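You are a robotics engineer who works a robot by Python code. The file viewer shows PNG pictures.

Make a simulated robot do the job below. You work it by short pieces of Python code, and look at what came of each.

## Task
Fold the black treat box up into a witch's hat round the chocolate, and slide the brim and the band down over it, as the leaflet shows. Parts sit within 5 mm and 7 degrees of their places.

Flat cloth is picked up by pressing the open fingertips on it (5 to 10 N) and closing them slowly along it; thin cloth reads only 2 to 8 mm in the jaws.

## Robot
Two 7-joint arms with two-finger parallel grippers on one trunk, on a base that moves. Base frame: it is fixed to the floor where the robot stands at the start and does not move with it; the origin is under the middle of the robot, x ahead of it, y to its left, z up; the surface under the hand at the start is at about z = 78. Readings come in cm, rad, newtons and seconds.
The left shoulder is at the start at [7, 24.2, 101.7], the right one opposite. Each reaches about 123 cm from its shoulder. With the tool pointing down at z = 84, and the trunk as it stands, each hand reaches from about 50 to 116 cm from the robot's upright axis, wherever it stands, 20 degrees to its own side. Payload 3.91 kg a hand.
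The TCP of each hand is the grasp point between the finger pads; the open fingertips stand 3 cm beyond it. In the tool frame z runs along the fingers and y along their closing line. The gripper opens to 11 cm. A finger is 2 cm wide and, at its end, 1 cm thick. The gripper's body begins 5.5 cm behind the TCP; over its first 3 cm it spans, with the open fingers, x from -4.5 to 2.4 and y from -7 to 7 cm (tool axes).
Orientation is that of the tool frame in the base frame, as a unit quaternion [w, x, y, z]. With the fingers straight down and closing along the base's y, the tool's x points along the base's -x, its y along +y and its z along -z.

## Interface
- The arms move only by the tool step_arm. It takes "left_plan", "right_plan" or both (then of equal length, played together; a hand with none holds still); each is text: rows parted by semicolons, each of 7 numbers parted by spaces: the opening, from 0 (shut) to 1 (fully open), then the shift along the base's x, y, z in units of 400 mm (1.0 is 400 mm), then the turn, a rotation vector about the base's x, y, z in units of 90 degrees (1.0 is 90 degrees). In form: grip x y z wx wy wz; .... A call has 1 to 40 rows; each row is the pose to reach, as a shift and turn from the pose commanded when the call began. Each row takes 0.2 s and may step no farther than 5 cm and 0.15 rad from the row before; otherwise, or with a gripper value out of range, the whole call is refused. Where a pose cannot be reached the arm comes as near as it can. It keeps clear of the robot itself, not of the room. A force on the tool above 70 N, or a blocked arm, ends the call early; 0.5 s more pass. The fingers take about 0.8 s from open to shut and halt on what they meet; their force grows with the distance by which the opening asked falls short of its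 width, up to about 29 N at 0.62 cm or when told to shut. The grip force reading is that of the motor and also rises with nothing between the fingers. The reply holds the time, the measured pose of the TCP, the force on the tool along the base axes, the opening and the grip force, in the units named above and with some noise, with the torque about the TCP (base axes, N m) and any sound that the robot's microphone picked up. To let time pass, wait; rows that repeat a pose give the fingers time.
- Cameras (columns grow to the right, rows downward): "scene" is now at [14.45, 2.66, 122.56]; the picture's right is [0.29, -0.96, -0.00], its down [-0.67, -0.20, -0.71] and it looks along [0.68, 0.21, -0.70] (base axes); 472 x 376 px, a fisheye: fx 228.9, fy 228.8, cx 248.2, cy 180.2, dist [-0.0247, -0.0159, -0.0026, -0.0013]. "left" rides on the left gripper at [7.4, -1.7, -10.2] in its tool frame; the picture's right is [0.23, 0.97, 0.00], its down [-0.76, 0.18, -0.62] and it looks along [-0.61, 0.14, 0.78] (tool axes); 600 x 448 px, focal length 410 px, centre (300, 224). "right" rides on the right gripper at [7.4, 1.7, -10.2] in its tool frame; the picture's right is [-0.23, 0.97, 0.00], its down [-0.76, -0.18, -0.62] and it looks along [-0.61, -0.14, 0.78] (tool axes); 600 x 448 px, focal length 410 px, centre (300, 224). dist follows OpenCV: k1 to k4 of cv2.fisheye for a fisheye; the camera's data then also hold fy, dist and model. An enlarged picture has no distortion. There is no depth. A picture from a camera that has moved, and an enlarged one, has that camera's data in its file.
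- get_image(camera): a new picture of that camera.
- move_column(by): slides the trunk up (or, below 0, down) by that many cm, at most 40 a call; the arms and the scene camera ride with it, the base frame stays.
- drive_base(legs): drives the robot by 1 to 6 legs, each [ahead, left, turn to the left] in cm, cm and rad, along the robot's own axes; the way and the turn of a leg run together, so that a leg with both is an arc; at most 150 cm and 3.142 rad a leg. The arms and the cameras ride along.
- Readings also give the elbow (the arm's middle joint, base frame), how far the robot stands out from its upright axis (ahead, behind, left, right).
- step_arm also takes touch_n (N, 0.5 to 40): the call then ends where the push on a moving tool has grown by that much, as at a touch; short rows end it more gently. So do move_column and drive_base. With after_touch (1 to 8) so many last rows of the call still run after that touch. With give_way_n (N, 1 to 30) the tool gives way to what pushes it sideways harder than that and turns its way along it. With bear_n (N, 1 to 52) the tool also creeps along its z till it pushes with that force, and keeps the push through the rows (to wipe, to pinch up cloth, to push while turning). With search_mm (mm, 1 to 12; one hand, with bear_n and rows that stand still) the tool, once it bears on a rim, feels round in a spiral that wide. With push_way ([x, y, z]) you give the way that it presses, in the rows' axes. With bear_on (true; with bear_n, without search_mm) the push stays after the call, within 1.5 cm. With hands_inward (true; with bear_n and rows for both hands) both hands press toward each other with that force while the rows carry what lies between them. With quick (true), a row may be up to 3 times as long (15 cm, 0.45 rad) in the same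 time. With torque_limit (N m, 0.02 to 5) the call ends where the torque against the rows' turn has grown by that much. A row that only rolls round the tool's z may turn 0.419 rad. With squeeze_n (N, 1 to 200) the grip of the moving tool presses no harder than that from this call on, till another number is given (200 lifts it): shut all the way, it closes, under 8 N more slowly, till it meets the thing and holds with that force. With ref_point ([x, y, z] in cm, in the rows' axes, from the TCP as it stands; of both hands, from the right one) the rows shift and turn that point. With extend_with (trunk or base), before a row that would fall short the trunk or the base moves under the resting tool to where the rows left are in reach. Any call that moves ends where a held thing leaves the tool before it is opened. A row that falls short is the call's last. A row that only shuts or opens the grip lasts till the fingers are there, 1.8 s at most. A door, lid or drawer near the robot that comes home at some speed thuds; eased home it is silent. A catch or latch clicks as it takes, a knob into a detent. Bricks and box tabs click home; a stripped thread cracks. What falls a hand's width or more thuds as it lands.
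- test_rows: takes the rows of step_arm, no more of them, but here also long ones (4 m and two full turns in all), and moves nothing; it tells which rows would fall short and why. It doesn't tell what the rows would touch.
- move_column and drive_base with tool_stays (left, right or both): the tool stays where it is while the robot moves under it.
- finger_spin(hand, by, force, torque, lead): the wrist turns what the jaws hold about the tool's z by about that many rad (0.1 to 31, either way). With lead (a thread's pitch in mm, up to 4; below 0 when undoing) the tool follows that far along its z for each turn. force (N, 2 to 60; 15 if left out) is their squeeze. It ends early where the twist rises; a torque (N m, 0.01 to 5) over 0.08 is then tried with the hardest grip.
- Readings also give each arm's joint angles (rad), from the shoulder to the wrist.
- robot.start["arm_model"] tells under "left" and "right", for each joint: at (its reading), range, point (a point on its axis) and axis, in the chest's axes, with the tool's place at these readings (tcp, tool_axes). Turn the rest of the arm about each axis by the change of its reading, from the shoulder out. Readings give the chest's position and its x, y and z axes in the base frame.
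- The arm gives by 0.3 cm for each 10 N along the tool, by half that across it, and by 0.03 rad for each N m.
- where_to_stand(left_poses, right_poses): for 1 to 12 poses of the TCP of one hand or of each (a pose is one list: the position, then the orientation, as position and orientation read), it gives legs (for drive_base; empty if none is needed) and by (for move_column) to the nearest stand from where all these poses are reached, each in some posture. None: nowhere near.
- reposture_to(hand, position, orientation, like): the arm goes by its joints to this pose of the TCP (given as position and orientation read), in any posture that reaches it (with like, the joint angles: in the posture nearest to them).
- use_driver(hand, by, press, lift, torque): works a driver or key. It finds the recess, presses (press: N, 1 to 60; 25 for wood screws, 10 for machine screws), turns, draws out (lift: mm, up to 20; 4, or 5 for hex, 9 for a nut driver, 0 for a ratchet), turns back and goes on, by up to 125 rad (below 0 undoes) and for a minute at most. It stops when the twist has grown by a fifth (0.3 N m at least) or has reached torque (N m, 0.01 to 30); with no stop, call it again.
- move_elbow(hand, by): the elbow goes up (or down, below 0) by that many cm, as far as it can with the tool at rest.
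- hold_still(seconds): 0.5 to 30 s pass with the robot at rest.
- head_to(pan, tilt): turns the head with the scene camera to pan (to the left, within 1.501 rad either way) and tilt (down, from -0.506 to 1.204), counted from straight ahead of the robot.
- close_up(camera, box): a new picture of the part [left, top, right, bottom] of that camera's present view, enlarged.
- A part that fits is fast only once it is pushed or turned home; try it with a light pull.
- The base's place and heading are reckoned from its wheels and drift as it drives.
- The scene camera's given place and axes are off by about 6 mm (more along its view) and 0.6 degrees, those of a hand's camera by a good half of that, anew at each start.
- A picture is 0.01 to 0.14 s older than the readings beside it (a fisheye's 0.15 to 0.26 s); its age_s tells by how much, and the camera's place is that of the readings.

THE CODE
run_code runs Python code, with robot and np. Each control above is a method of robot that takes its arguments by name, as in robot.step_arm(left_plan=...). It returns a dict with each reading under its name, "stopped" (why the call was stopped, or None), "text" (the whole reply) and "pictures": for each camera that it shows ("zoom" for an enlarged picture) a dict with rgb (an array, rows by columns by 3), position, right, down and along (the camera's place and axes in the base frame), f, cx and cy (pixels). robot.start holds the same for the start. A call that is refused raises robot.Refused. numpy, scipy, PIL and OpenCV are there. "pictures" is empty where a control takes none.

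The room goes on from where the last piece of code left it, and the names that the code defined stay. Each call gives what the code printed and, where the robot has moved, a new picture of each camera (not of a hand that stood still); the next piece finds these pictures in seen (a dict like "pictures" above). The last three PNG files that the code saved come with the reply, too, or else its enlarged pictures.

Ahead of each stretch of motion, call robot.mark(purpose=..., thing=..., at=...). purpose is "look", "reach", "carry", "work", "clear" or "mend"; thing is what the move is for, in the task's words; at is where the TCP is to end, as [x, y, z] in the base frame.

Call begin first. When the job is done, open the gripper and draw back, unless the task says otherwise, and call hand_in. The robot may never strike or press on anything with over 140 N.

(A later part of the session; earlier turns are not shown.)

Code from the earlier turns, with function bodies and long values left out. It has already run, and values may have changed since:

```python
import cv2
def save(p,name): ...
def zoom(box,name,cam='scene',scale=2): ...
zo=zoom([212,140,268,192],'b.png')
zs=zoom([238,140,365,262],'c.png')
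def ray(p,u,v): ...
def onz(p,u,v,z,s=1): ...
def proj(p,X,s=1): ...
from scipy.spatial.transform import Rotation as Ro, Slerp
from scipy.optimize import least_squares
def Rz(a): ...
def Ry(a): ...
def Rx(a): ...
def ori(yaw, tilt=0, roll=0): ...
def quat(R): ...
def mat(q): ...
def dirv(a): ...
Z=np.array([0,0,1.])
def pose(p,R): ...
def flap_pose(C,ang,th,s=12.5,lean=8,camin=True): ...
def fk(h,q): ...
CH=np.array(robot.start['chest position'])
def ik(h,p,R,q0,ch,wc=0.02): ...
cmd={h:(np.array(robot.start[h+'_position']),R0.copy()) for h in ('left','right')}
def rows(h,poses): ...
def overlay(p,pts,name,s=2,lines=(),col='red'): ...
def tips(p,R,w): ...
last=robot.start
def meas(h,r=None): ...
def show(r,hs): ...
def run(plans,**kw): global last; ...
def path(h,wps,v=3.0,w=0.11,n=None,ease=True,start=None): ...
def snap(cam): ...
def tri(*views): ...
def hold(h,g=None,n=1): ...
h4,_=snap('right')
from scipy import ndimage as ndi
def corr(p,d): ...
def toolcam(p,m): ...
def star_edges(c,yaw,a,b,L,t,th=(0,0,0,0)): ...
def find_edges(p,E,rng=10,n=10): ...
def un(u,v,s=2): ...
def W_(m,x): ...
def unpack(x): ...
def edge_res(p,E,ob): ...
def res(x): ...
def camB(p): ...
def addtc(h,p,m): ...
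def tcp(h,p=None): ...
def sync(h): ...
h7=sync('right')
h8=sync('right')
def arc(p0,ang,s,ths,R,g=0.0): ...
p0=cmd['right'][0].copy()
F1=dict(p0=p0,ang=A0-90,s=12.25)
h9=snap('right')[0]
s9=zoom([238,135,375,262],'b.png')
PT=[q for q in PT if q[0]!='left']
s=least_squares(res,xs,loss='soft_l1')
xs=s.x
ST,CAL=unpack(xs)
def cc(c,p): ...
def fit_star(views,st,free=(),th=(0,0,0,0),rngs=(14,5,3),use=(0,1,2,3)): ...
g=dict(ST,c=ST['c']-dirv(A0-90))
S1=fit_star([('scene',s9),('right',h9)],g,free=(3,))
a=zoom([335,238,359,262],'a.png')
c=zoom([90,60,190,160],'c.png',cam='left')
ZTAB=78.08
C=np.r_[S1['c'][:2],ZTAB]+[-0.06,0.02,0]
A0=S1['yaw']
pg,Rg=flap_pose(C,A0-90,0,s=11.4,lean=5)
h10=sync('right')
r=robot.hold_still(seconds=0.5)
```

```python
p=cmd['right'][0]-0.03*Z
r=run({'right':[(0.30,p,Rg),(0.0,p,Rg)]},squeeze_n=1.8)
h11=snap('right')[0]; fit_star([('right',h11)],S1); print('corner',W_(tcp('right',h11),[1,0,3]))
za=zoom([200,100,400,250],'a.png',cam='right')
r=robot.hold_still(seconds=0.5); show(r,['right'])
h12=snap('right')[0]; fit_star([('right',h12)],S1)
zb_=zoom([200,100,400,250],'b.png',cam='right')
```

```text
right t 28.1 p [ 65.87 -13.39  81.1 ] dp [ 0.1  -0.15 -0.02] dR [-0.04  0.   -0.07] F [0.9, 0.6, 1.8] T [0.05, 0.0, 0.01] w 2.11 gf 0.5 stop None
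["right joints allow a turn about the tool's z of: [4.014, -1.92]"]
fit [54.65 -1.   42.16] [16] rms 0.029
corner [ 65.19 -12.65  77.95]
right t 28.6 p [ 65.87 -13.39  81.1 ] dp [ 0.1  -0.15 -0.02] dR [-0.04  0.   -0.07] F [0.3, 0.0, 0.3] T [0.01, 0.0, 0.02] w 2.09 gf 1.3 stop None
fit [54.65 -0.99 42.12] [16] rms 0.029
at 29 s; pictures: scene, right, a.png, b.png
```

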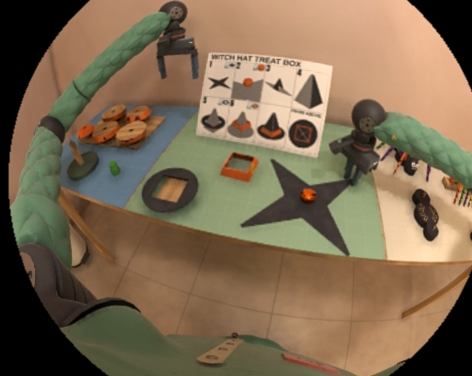

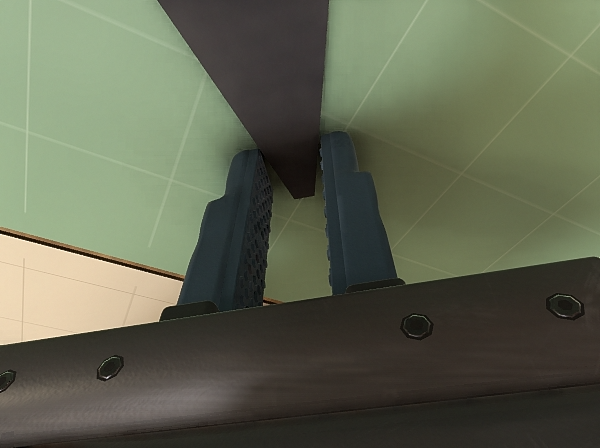

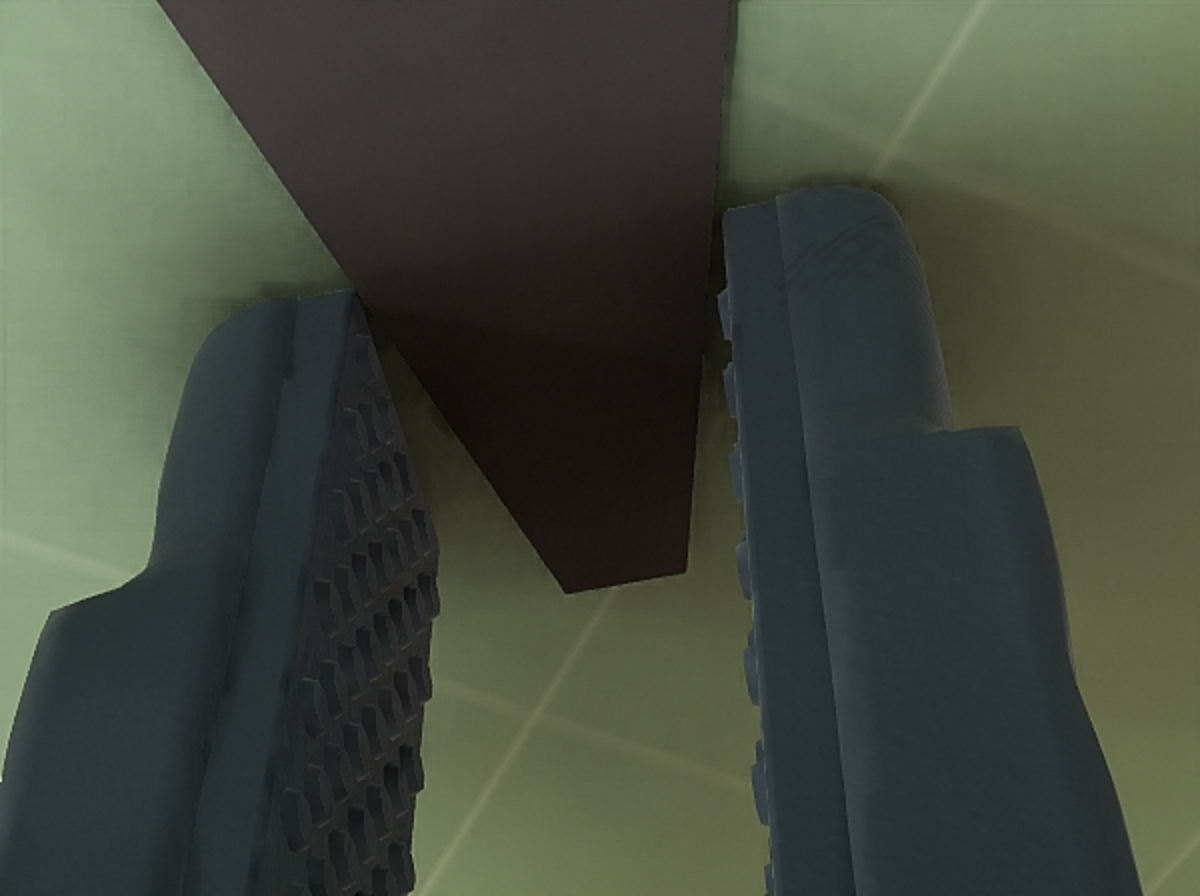

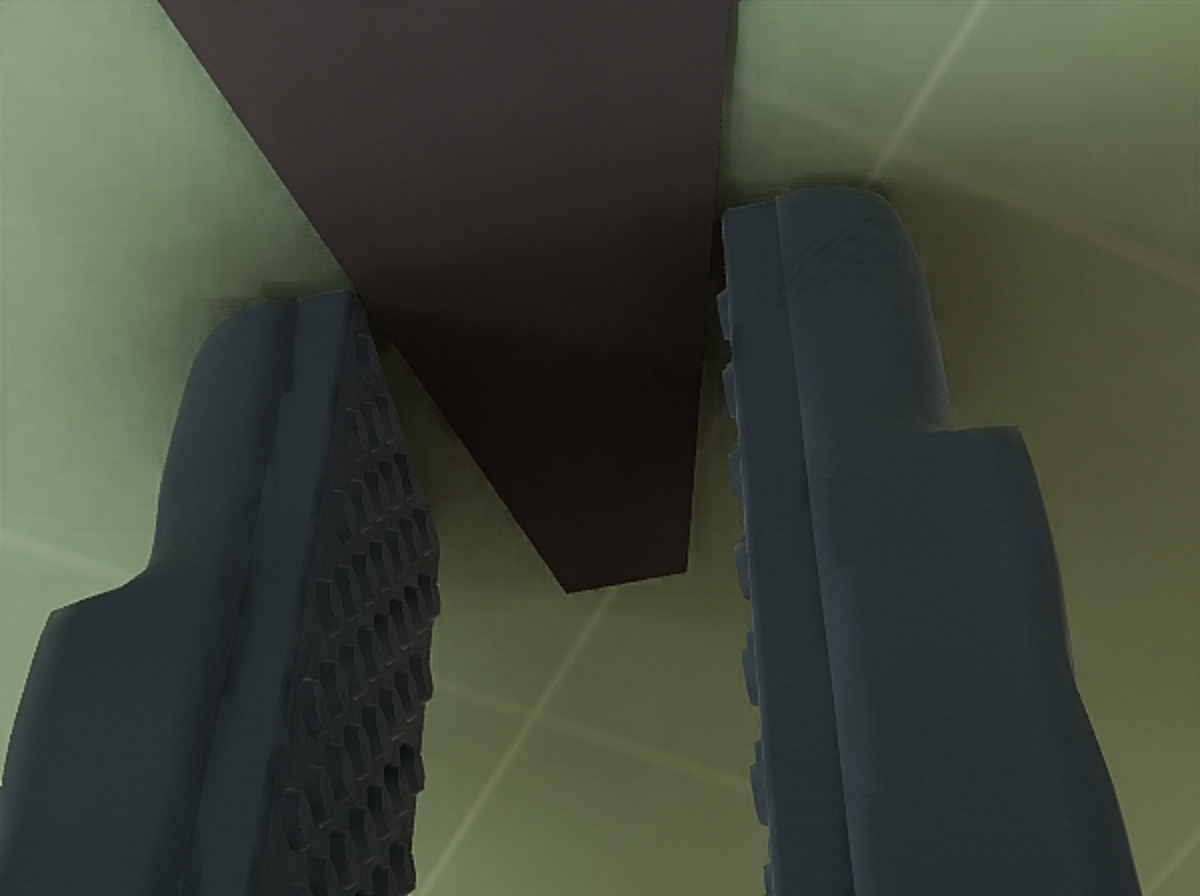

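```python
p0=cmd['right'][0].copy()
F1=dict(p0=p0+0.03*Z,ang=A0-90,s=11.5)
robot.mark(purpose='work',thing='far right flap of the treat box',at=list(arc(**F1,ths=[106],R=Rg)[0][1]))
r=run({'right':arc(**F1,ths=[1,3,6,10,14,17,19],R=Rg)})
h13=snap('right')[0]; print(tcp('right',h13)[0])
z9=zoom([200,100,400,250],'a.png',cam='right'); s9=zoom([238,135,375,262],'b.png')
```

```text
right t 29.9 p [ 65.64 -13.04  83.53] dp [0. 0. 0.] dR [-0.2   0.2  -0.08] F [-0.1, -0.3, 0.6] T [-0.03, 0.01, 0.0] w 1.11 gf 0.0 stop stopped in row 5 (right hand): the held thing left the tool; the commanded pose is now the measured one
["right joints allow a turn about the tool's z of: [4.014, -1.92]", 'stopped in row 5 (right hand): the held thing left the tool; the commanded pose is now the measured one']
[ 65.71 -12.95  83.48]
at 30 s; pictures: scene, right, a.png, b.png
```

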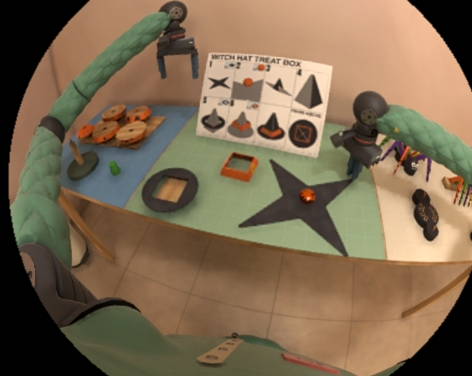

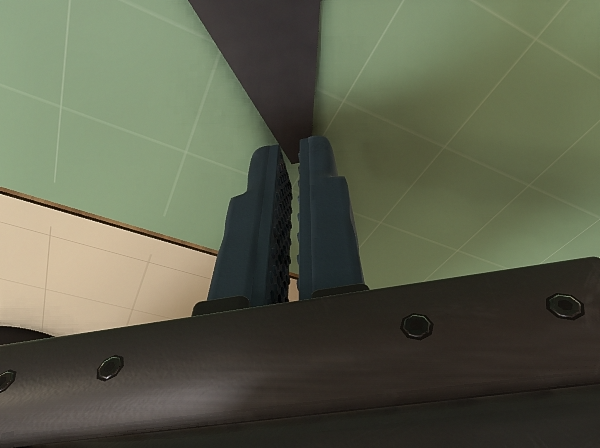

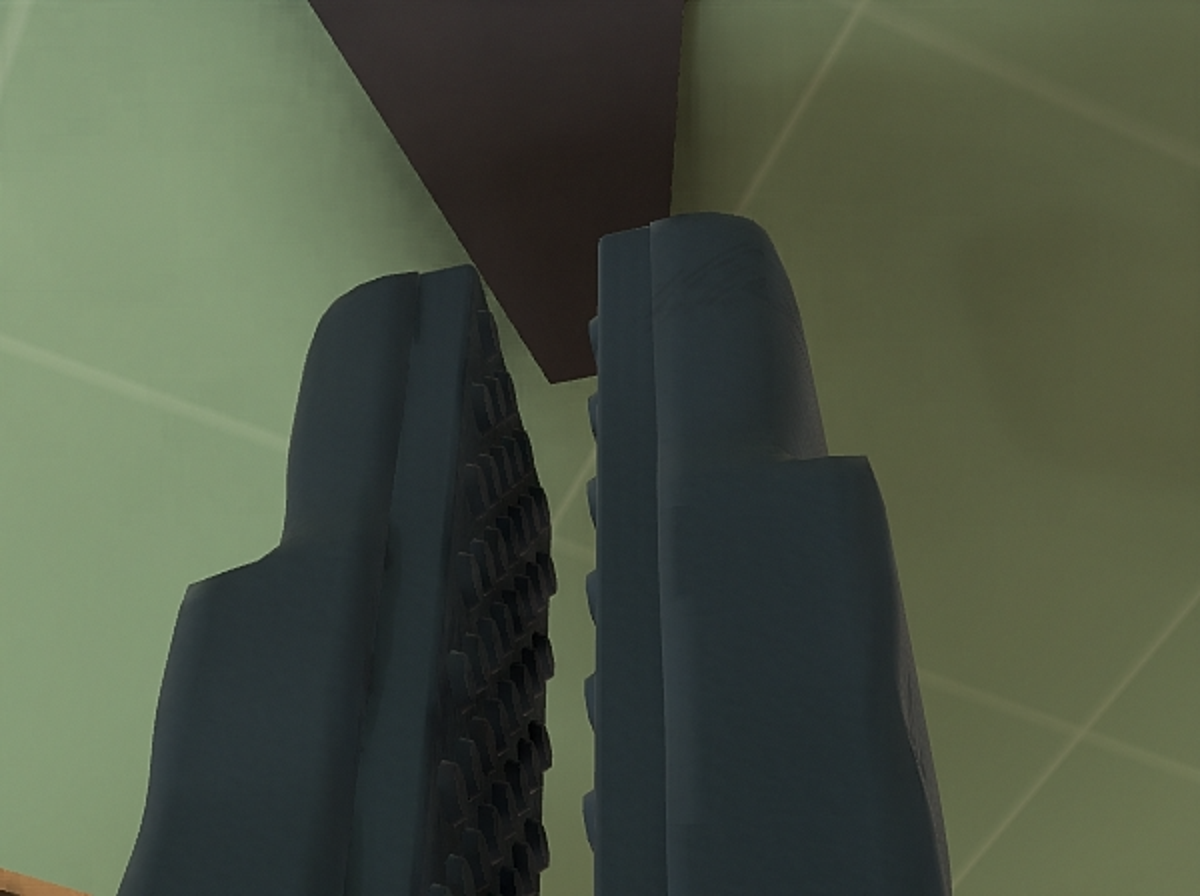

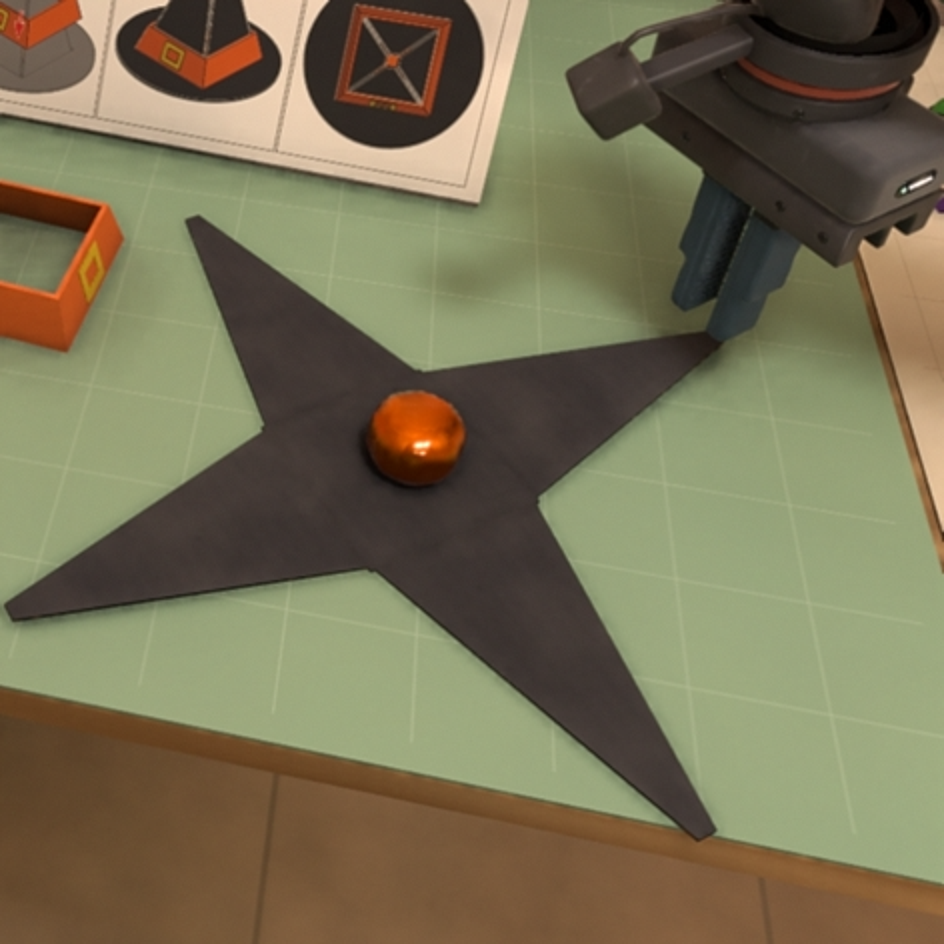

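```python
S2=fit_star([('scene',s9)],S1)
def choc_c(c,p,z):
    im=np.asarray(p['rgb']).astype(int); m=((im[...,0]-im[...,2]>38)&(im[...,0]>im[...,1]*1.45)).astype(np.uint8)
    n,lab,st,cen=cv2.connectedComponentsWithStats(m); uv=proj(cc(c,p),np.r_[C[:2],z]); k=1+np.argmin([np.linalg.norm(cen[i]-uv)+1000*(st[i,4]<200) for i in range(1,n)])
    hull=cv2.convexHull(np.argwhere(lab==k)[:,::-1].astype(np.int32)); M=cv2.moments(hull); return onz(cc(c,p),M['m10']/M['m00'],M['m01']/M['m00'],z)
print('choc',choc_c('scene',s9,79.6))
def relmove(pa,pb):
    pa_=cc('right',pa); ga=np.asarray(pa['rgb']).astype(float)[...,1]; gb=np.asarray(pb['rgb']).astype(float)[...,1]
    hp=lambda g:(ndi.gaussian_filter(g,1.2)-ndi.gaussian_filter(g,4))/ndi.gaussian_filter(g,8)
    def mk(p): im=np.asarray(p['rgb']).astype(float); return ndi.binary_erosion((im[...,1]>im[...,0])&(im[...,1]>im[...,2]+12),iterations=14)
    vv,uu=np.nonzero(mk(pa)&mk(pb)); A=hp(ga); B=hp(gb); k=A[vv,uu]>np.percentile(A[vv,uu],96); sel=np.zeros(A.shape,bool); sel[vv[k],uu[k]]=1; vv,uu=np.nonzero(ndi.binary_dilation(sel,iterations=2))
    d=pa_['along']+((uu-300)/pa['f'])[:,None]*pa_['right']+((vv-224)/pa['f'])[:,None]*pa_['down']; X=pa_['position']+d*((78-pa_['position'][2])/d[:,2])[:,None]
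    piv=W_(tcp('right',pa),[1,0,3])
    def f(x):
        Y=piv+Ro.from_rotvec(-np.radians(x[3:6])).apply(X-piv-x[:3]); q=proj(pa_,Y); return ndi.map_coordinates(B,[q[:,1],q[:,0]],order=3)-A[vv,uu]
    s=least_squares(f,np.zeros(6),diff_step=None,x_scale=0.05); return np.round(s.x*[10,10,10,1,1,1],3),np.std(s.fun)/np.std(A[vv,uu])
print('press 1 (mm,deg)',relmove(h7,h8)); print('press 2',relmove(h10,h11),relmove(h11,h12))
zz=zoom([270,0,370,75],'a.png',cam='right')
zz=zoom([100,50,170,100],'b.png',cam='left')
zz=zoom([335,158,365,188],'c.png')
```

```text
fit [54.6  -0.71 41.76] [160] rms 0.02
choc [54.98 -1.26 79.6 ]
press 1 (mm,deg) (array([-0.56, -0.77, -0.06,  0.08, -0.04, -0.07]), np.float64(0.36988285631229756))
press 2 (array([-0.19, -0.38, -0.06,  0.19, -0.03,  0.  ]), np.float64(0.3167904829532086)) (array([ 0.06, -0.02,  0.01,  0.  , -0.  ,  0.01]), np.float64(0.1779037277529329))
at 30 s; pictures: a.png, b.png, c.png
```

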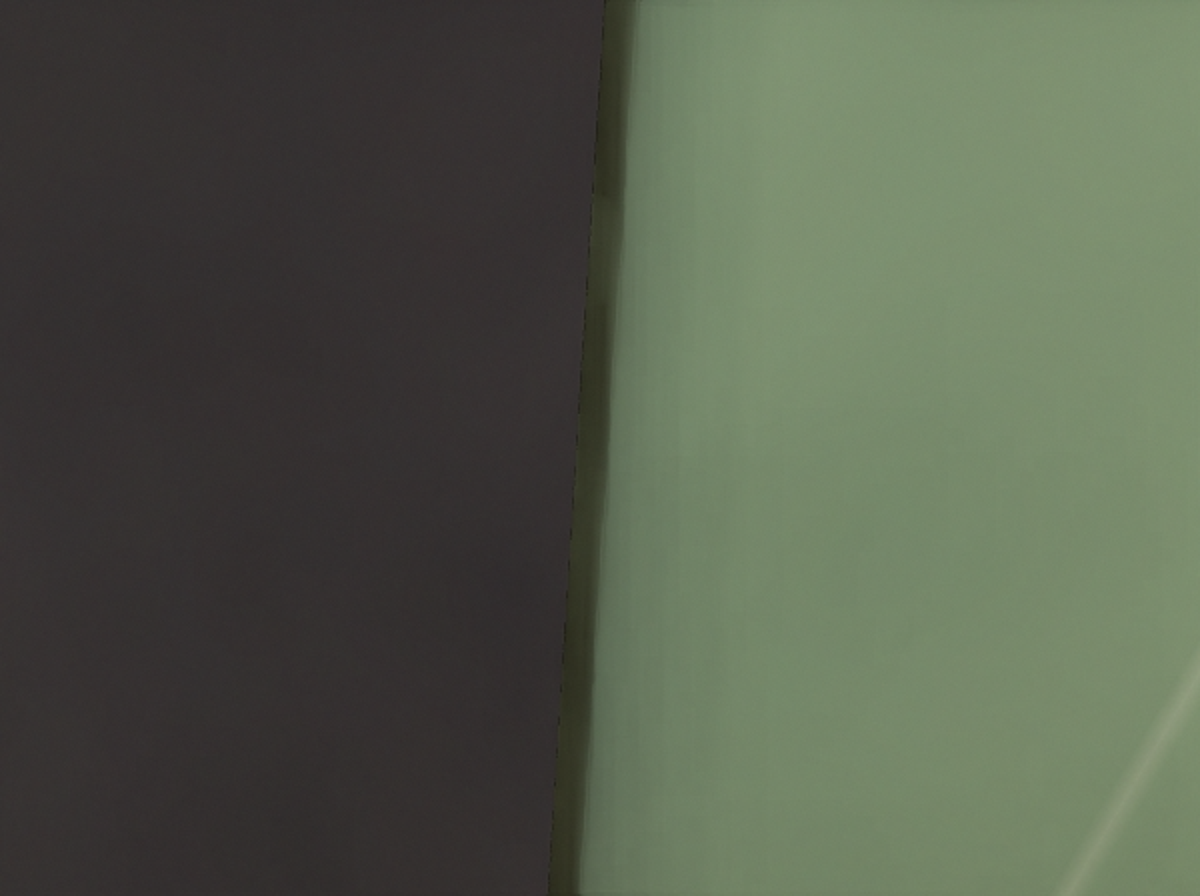

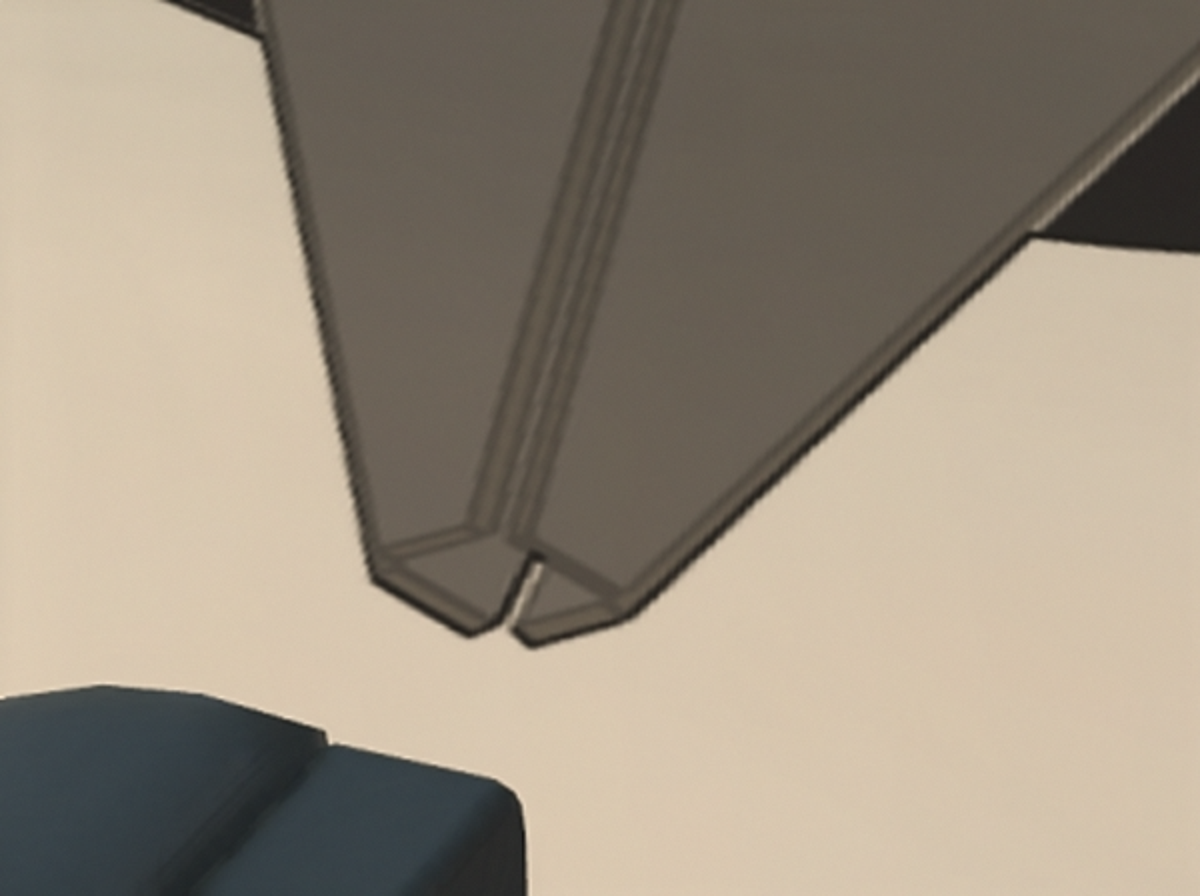

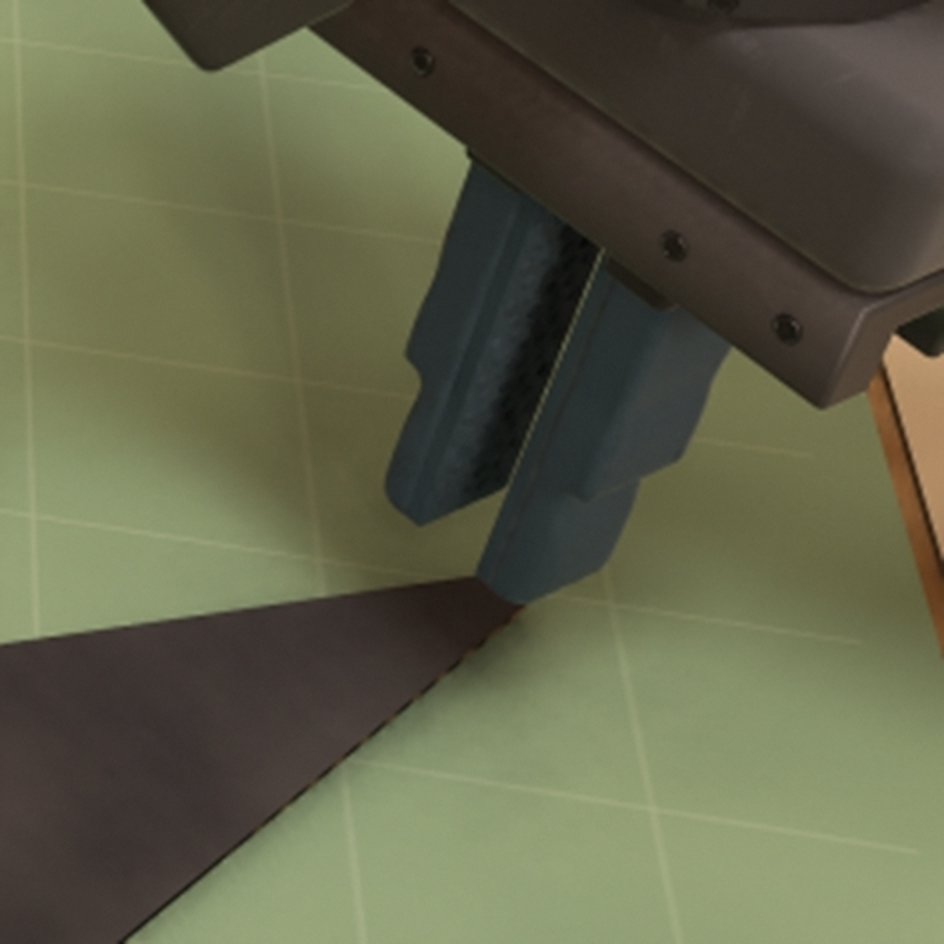

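```python
sw=zoom([225,120,455,290],'a.png'); 
zsC=cc('scene',zs); print('edge',onz(zsC,0,692,78,2),onz(zsC,944,888,78,2)); print('leaf',onz(zsC,528,160,78,2))
print('band',[onz(cc('scene',zo),*q,78,2) for q in [(163,615),(612,731),(765,430)]])
print('mat edge',onz(cc('right',h13),0,187,78),onz(cc('right',h13),215,250,78),onz(cc('right',h4),0,303,78))
C2=np.array([51.5,-3.0,ZTAB]); A2=41.8
def push_pose(C,ang,th,s=11.8,tilt=40,off=0.0,yaw=None):
    u=dirv(ang); R=ori(ang+180 if yaw is None else yaw,tilt); t=np.radians(th)
    P=C+u*(4.2+s*np.cos(t)+off*np.sin(t))+Z*(s*np.sin(t)-off*np.cos(t))
    return P-R@np.array([-1.,0,3]),R
RP=[pose(*push_pose(C2,A2-180,t)) for t in (-18,20,55)]+[pose(*push_pose(C2,A2-90,t,tilt=30)) for t in (45,107)]+[pose(*push_pose(C2,A2-180,t,tilt=30)) for t in (45,107)]
LP=[pose(C2+3.1*Z,ori(y)) for y in (86.8,-3,-93,-183)]+[pose(*push_pose(C2,A2+90,t,tilt=30)) for t in (45,107)]+[pose(*push_pose(C2,A2,t,tilt=30)) for t in (45,107)]
print(robot.where_to_stand(left_poses=LP,right_poses=RP)['text'])
for dx,dz in ((0,0),(0,15),(0,30),(-12,0),(-12,12),(-20,0),(-20,10)):
    print(dx,dz)
    for h,PP in (('right',RP),('left',LP)):
        q=np.array(last[h+'_joint angles']); out=[]
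        for P in PP:
            q,e,mg=ik(h,np.array(P[:3]),mat(P[3:]),q,CH+[dx,0,dz]); out.append((e,mg,q[3],q[6]))
        print('  ',h,' '.join('%.1f/%.2f(%.2f,%.1f)'%o for o in out))
```

```text
edge [39.37 12.15 78.  ] [ 41.38 -17.71  78.  ]
leaf [73.69 -2.82 78.  ]
band [array([57.32, 23.45, 78.  ]), array([56.86, 14.79, 78.  ]), array([65.5 , 14.31, 78.  ])]
mat edge [ 55.49 -22.37  78.  ] [ 65.74 -21.75  78.  ] [ 44.46 -23.25  78.  ]
legs: []
by: 40.0
0 0
   right 13.6/0.00(2.51,-1.9) 15.0/0.00(2.51,-2.3) 11.8/0.00(2.51,-2.2) 22.0/0.00(2.38,-3.0) 10.4/0.00(2.22,-2.1) 10.6/0.00(2.51,-2.4) 1.3/0.00(2.51,-2.0)
   left 4.4/0.00(2.22,3.0) 0.0/0.27(2.24,1.7) 0.0/0.27(2.24,0.1) 0.0/0.27(2.24,-1.5) 8.2/0.00(2.51,0.7) 0.0/0.03(2.49,1.0) 0.0/0.51(1.97,-1.2) 0.0/0.39(2.12,-1.0)
0 15
   right 5.3/0.00(2.51,-2.4) 10.2/0.00(2.51,-1.9) 10.1/0.00(2.51,-1.6) 18.1/0.00(2.06,-2.5) 12.0/0.00(2.23,-2.3) 9.3/0.00(2.51,-1.7) 0.9/0.00(2.51,-1.8)
   left 0.0/0.00(2.18,3.0) 0.0/0.33(2.18,1.7) 0.0/0.33(2.18,0.1) 0.0/0.33(2.18,-1.4) 6.9/0.00(2.51,0.1) 0.0/0.04(2.48,0.8) 0.0/0.56(1.95,-1.3) 0.0/0.40(2.11,-1.0)
0 30
   right 0.2/0.00(2.36,-3.0) 0.0/0.00(2.50,-2.8) 1.8/0.00(2.51,-2.6) 16.2/0.00(2.08,-3.0) 11.1/0.00(2.24,-3.0) 1.6/0.00(2.51,-2.0) 0.0/0.10(2.41,-2.1)
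   left 0.0/0.17(2.04,2.8) 0.0/0.47(2.04,1.6) 0.0/0.47(2.04,0.0) 0.0/0.47(2.04,-1.5) 0.0/0.01(2.51,0.6) 0.0/0.15(2.36,0.7) 0.0/0.61(1.84,-1.4) 0.0/0.49(2.02,-1.1)
-12 0
   right 3.4/0.00(2.51,-1.9) 4.6/0.00(2.51,-2.0) 1.7/0.00(2.51,-2.1) 17.6/0.00(1.71,-2.3) 12.6/0.00(1.93,-2.1) 0.5/0.00(2.51,-2.2) 0.0/0.21(2.30,-2.3)
   left 0.0/0.00(2.00,3.0) 0.0/0.52(2.00,1.4) 0.0/0.52(2.00,-0.1) 0.0/0.52(2.00,-1.7) 0.0/0.04(2.47,0.8) 0.0/0.26(2.25,0.8) 0.0/0.48(1.67,-1.4) 0.0/0.57(1.84,-1.2)
-12 12
   right 0.0/0.03(2.48,-2.4) 2.0/0.00(2.51,-2.0) 0.7/0.00(2.51,-2.0) 17.7/0.00(1.73,-2.4) 13.5/0.00(1.95,-2.3) 0.0/0.00(2.51,-2.2) 0.0/0.21(2.31,-2.2)
   left 0.0/0.07(1.96,2.9) 0.0/0.55(1.96,1.4) 0.0/0.55(1.96,-0.1) 0.0/0.55(1.96,-1.7) 0.0/0.06(2.46,0.7) 0.0/0.26(2.25,0.7) 0.0/0.53(1.65,-1.4) 0.0/0.64(1.85,-1.2)
-20 0
   right 0.0/0.08(2.43,-2.3) 0.0/0.06(2.46,-2.3) 0.0/0.13(2.39,-2.3) 16.9/0.00(1.47,-2.3) 13.1/0.00(1.71,-2.2) 0.0/0.15(2.36,-2.4) 0.0/0.38(2.13,-2.4)
   left 0.0/0.17(1.81,2.8) 0.0/0.63(1.81,1.3) 0.0/0.61(1.81,-0.3) 0.0/0.60(1.81,-1.8) 0.0/0.21(2.31,0.6) 0.0/0.43(2.08,0.6) 0.0/0.43(1.43,-1.5) 0.0/0.52(1.64,-1.3)
-20 10
   right 0.0/0.16(2.36,-2.3) 0.0/0.10(2.42,-2.3) 0.0/0.14(2.37,-2.3) 17.1/0.00(1.48,-2.4) 13.8/0.00(1.74,-2.3) 0.0/0.16(2.35,-2.3) 0.0/0.38(2.14,-2.4)
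   left 0.0/0.17(1.79,2.8) 0.0/0.59(1.79,1.3) 0.0/0.62(1.79,-0.3) 0.0/0.63(1.79,-1.8) 0.0/0.21(2.30,0.6) 0.0/0.43(2.09,0.6) 0.0/0.48(1.42,-1.6) 0.0/0.58(1.64,-1.3)
at 30 s; pictures: scene, a.png
```

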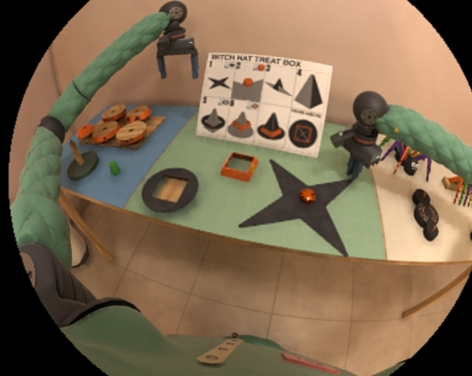

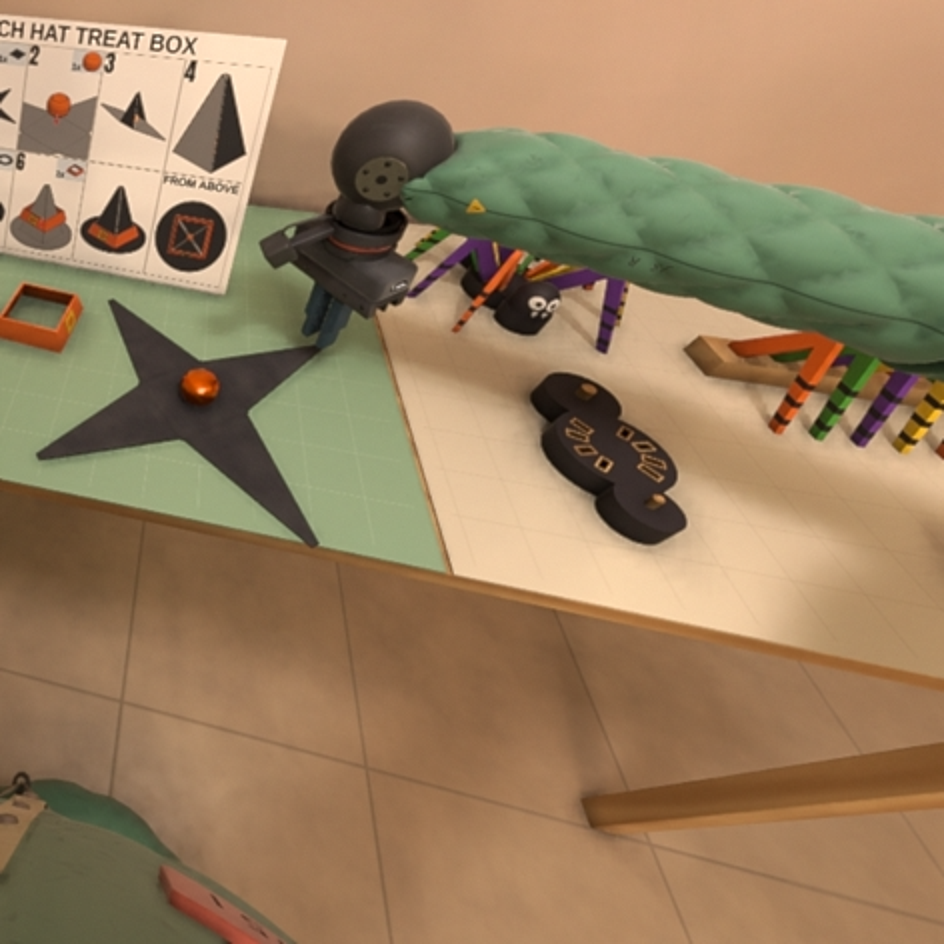

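```python
zb0=zoom([135,155,205,225],'a.png'); zo0=zoom([212,140,268,192],'a.png')
robot.mark(purpose='reach',thing='flaps of the treat box at the table edge',at=[37.7,-13,83.5])
r=robot.drive_base(legs=[[-28,0,0]]); last=r; print(r['text'])
for h in ('left','right'):
    sync(h); cmd[h]=((cmd[h][0]+meas(h)[0])/2,tcp(h)[1])
s10=zoom([255,100,345,190],'a.png')
```

```text
t: 32.3
left_position: [45.78, 43.16, 102.65]
left_orientation: [0.0, 0.0, 1.0, 0.0]
left_ft_force: [-0.3, 0.6, 0.7]
left_torque: [0.0, 0.02, 0.04]
left_gripper_width: 10.98
left_grip_force: 0.0
left_joint angles: [1.463, 1.044, -1.026, 1.765, 1.599, -2.018, 0.712]
left_elbow: [8.32, 69.56, 100.28]
right_position: [37.2, -12.92, 83.51]
right_orientation: [0.038, 0.403, 0.914, -0.02]
right_ft_force: [0.1, 0.0, 1.1]
right_torque: [0.04, 0.02, -0.02]
right_gripper_width: 0.0
right_grip_force: 5.4
right_joint angles: [1.536, 0.777, -1.504, 2.107, -1.649, 1.67, -0.983]
right_elbow: [19.92, -59.43, 100.62]
trunk travel left (down, up): [-46.3, 47.7]
robot x, y, heading: [-28.27, 0.35, 0.006]
stands out: [81.1, 27.0, 79.0, 67.4]
chest position: [-27.6, 0.22, 101.7]
chest axes: [[1.0, 0.0022, -0.0085], [-0.0022, 1.0, -0.0015], [0.0085, 0.0015, 1.0]]
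head pan, tilt: [0.293, 0.764]
left tcp [ 45.66  43.14 102.55] was [ 74.41  43.08 102.6 ] dR [0.04 0.05 0.04]
right tcp [ 37.14 -12.73  83.56] was [ 65.64 -13.04  83.53] dR [-0.14  0.22  0.21]
at 32 s; pictures: scene, right, left, a.png
```

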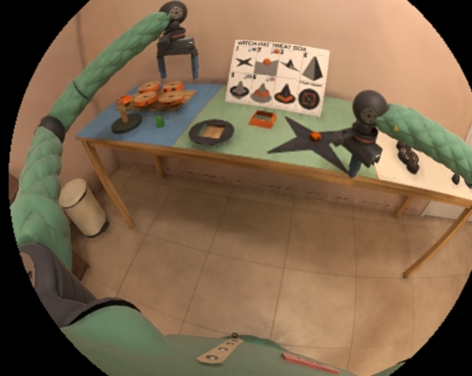

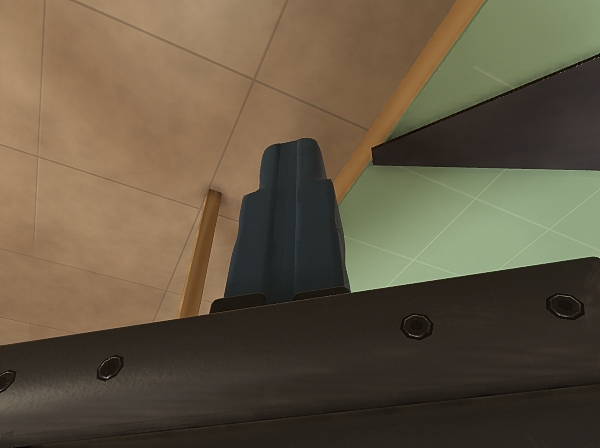

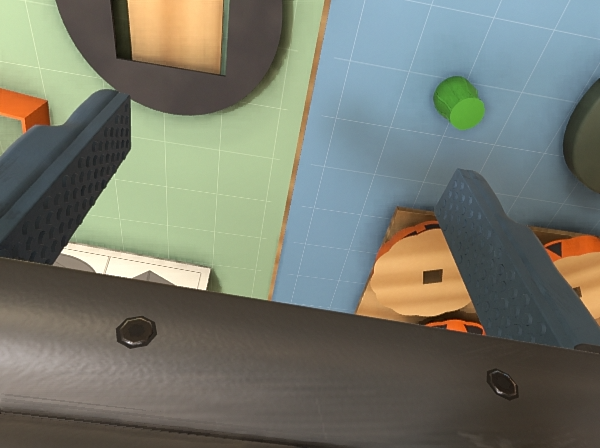

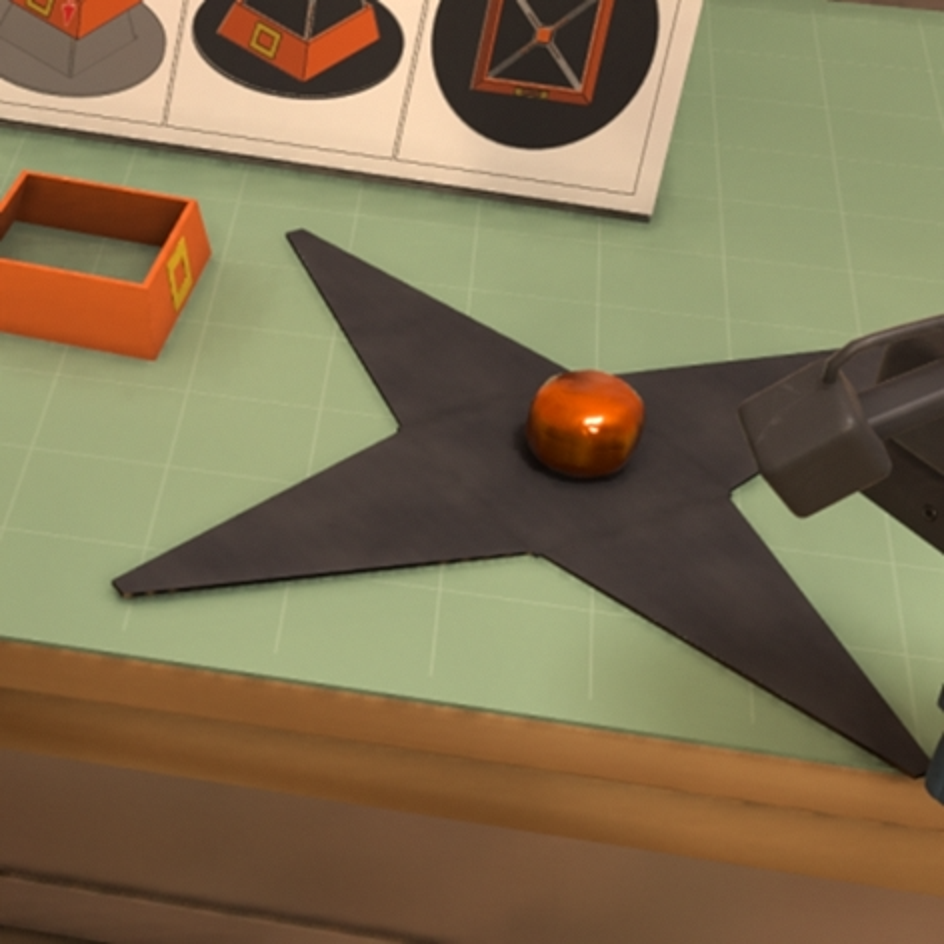

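```python
l0=snap('left')[0]; h14=snap('right')[0]; lz0=zoom([40,0,300,195],'c.png',cam='left')
zb1=zoom([185,108,240,158],'c.png'); zo1=zoom([244,102,282,136],'c.png')
S3=fit_star([('scene',s10)],S2,use=(0,1,2)); fit_star([('right',h14)],S2,use=(2,))
p=cc('right',h14); print('edge',onz(p,487,0,78),onz(p,335,208,78),'outer',onz(p,456,0,76),onz(p,335,180,76)); p=cc('scene',s10); print(onz(p,0,640,78,2),onz(p,900,769,78,2))
C=np.r_[S3['c'][:2],ZTAB]; A0=S3['yaw']; C2=np.array([51.3,-4.0,ZTAB])+np.r_[(S3['c']-S2['c'])[:2],0]
RH=ori(A0+45); uN=dirv(A0-180); RL=ori(A0,45); KR=np.array([-1.,0,3])
def lift_pose(r_,z): return C2+uN*r_+Z*z-RL@KR
print(C2,lift_pose(16.3,-3.0),lift_pose(16.3,-3.0)+RL@KR)
n=20
PL=path('left',[(0.85,[51,18,97],ori(45)),(0.72,C+8.0*Z,RH)],n=n)
PR=path('right',[(0,lift_pose(17.3,2.5),ori(A0-25,32)),(0,lift_pose(16.8,-2.9),RL)],n=n)
print(np.array([p+R@KR for g,p,R in PR]))
def chk(h,P):
    W=[(0,cmd[h][0],cmd[h][1])]+P
    return round(max(np.linalg.norm(b[1]-a[1]) for a,b in zip(W,W[1:])),2),round(max(Ro.from_matrix(b[2]@a[2].T).magnitude() for a,b in zip(W,W[1:])),3)
print(chk('left',PL),chk('right',PR))
print(robot.test_rows(left_plan=rows('left',PL),right_plan=rows('right',PR))['text'])
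```

```text
fit [54.6  -0.49 41.84] [123] rms 0.022
fit [54.48 -0.35 41.99] [25] rms 0.006
edge [40.56 -5.52 78.  ] [ 41.25 -15.9   78.  ] outer [40.57 -6.17 76.  ] [ 41.29 -15.68  76.  ]
[38.77 16.2  78.  ] [ 40.96 -12.04  78.  ]
[51.31 -3.78 78.08] [ 37.06 -16.54  76.49] [ 39.16 -14.65  75.08]
[[ 38.01 -13.96  80.65]
 [ 38.04 -14.37  80.67]
 [ 38.08 -14.86  80.69]
 [ 38.14 -15.31  80.7 ]
 [ 38.2  -15.69  80.7 ]
 [ 38.26 -16.02  80.68]
 [ 38.32 -16.28  80.65]
 [ 38.39 -16.49  80.6 ]
 [ 38.45 -16.64  80.53]
 [ 38.51 -16.73  80.46]
 [ 38.56 -16.76  80.36]
 [ 38.6  -16.72  80.24]
 [ 38.63 -16.63  80.11]
 [ 38.65 -16.46  79.95]
 [ 38.67 -16.22  79.52]
 [ 38.71 -15.97  78.73]
 [ 38.74 -15.69  77.68]
 [ 38.77 -15.38  76.5 ]
 [ 38.79 -15.12  75.59]
 [ 38.79 -14.99  75.18]]
(np.float64(2.71), 0.089) (np.float64(1.31), 0.093)
every row is in reach
at 32 s; pictures: scene, c.png
```

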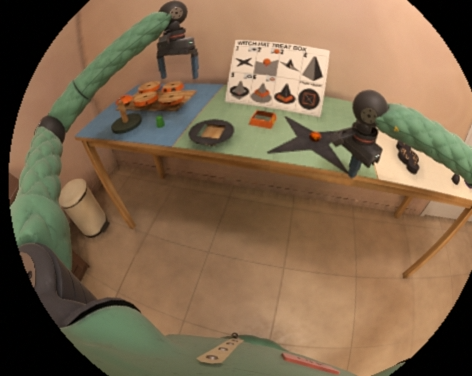

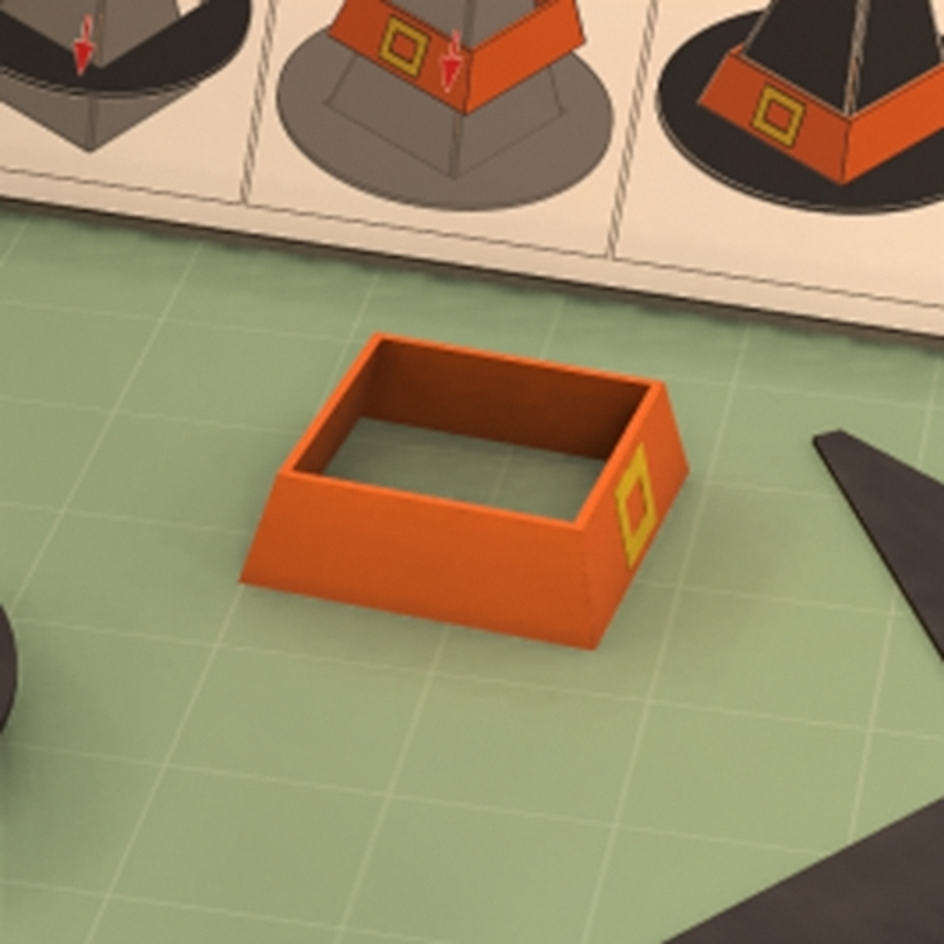

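```python
robot.mark(purpose='reach',thing='base of the treat box',at=list(C+3.1*Z))
r=run({'left':PL,'right':PR})
def sync(h):
    p=snap(h)[0]; addtc(h,p,meas(h)); t=tcp(h,p); q=(t[0]+meas(h)[0])/2
    print(h,'tcp',q,'was',cmd[h][0],'dR',np.degrees(Ro.from_matrix(t[1]@cmd[h][1].T).as_rotvec())); cmd[h]=(q,cmd[h][1]); return p
l1=sync('left'); h15=sync('right'); print(last['left_joint angles'],last['right_joint angles'])
overlay(l1,tips(*tcp('left',l1),last['left_gripper_width']+.16),'a.png')
s11=zoom([280,100,350,170],'b.png'); overlay(cc('scene',s11),tips(*cmd['left'],last['left_gripper_width']+.16),'b.png')
```

```text
left t 37.5 p [54.45 -0.47 86.21] dp [-0.15  0.02  0.13] dR [-0.17 -0.16  0.08] F [0.1, 1.0, -0.7] T [-0.01, -0.01, 0.0] w 7.79 gf 0.0 stop None
right t 37.5 p [ 36.78 -16.91  76.6 ] dp [ 0.1  -0.04  0.01] dR [ 0.31 -0.06 -0.25] F [-0.3, -0.3, -0.2] T [0.02, 0.03, 0.02] w 0.0 gf 5.6 stop None
["left joints allow a turn about the tool's z of: [5.585, -0.349]", "right joints allow a turn about the tool's z of: [6.283, -1.222]"]
left tcp [54.45 -0.52 86.17] was [54.6  -0.49 86.08] dR [-0.15 -0.02 -0.05]
right tcp [ 36.71 -16.84  76.65] was [ 36.68 -16.87  76.59] dR [ 0.37  0.1  -0.25]
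[1.56, 0.426, -1.477, 1.569, 1.552, -1.651, 2.656] [1.4, 1.114, -1.641, 2.32, -2.279, 0.796, -2.416]
at 38 s; pictures: scene, right, left, a.png, b.png
```

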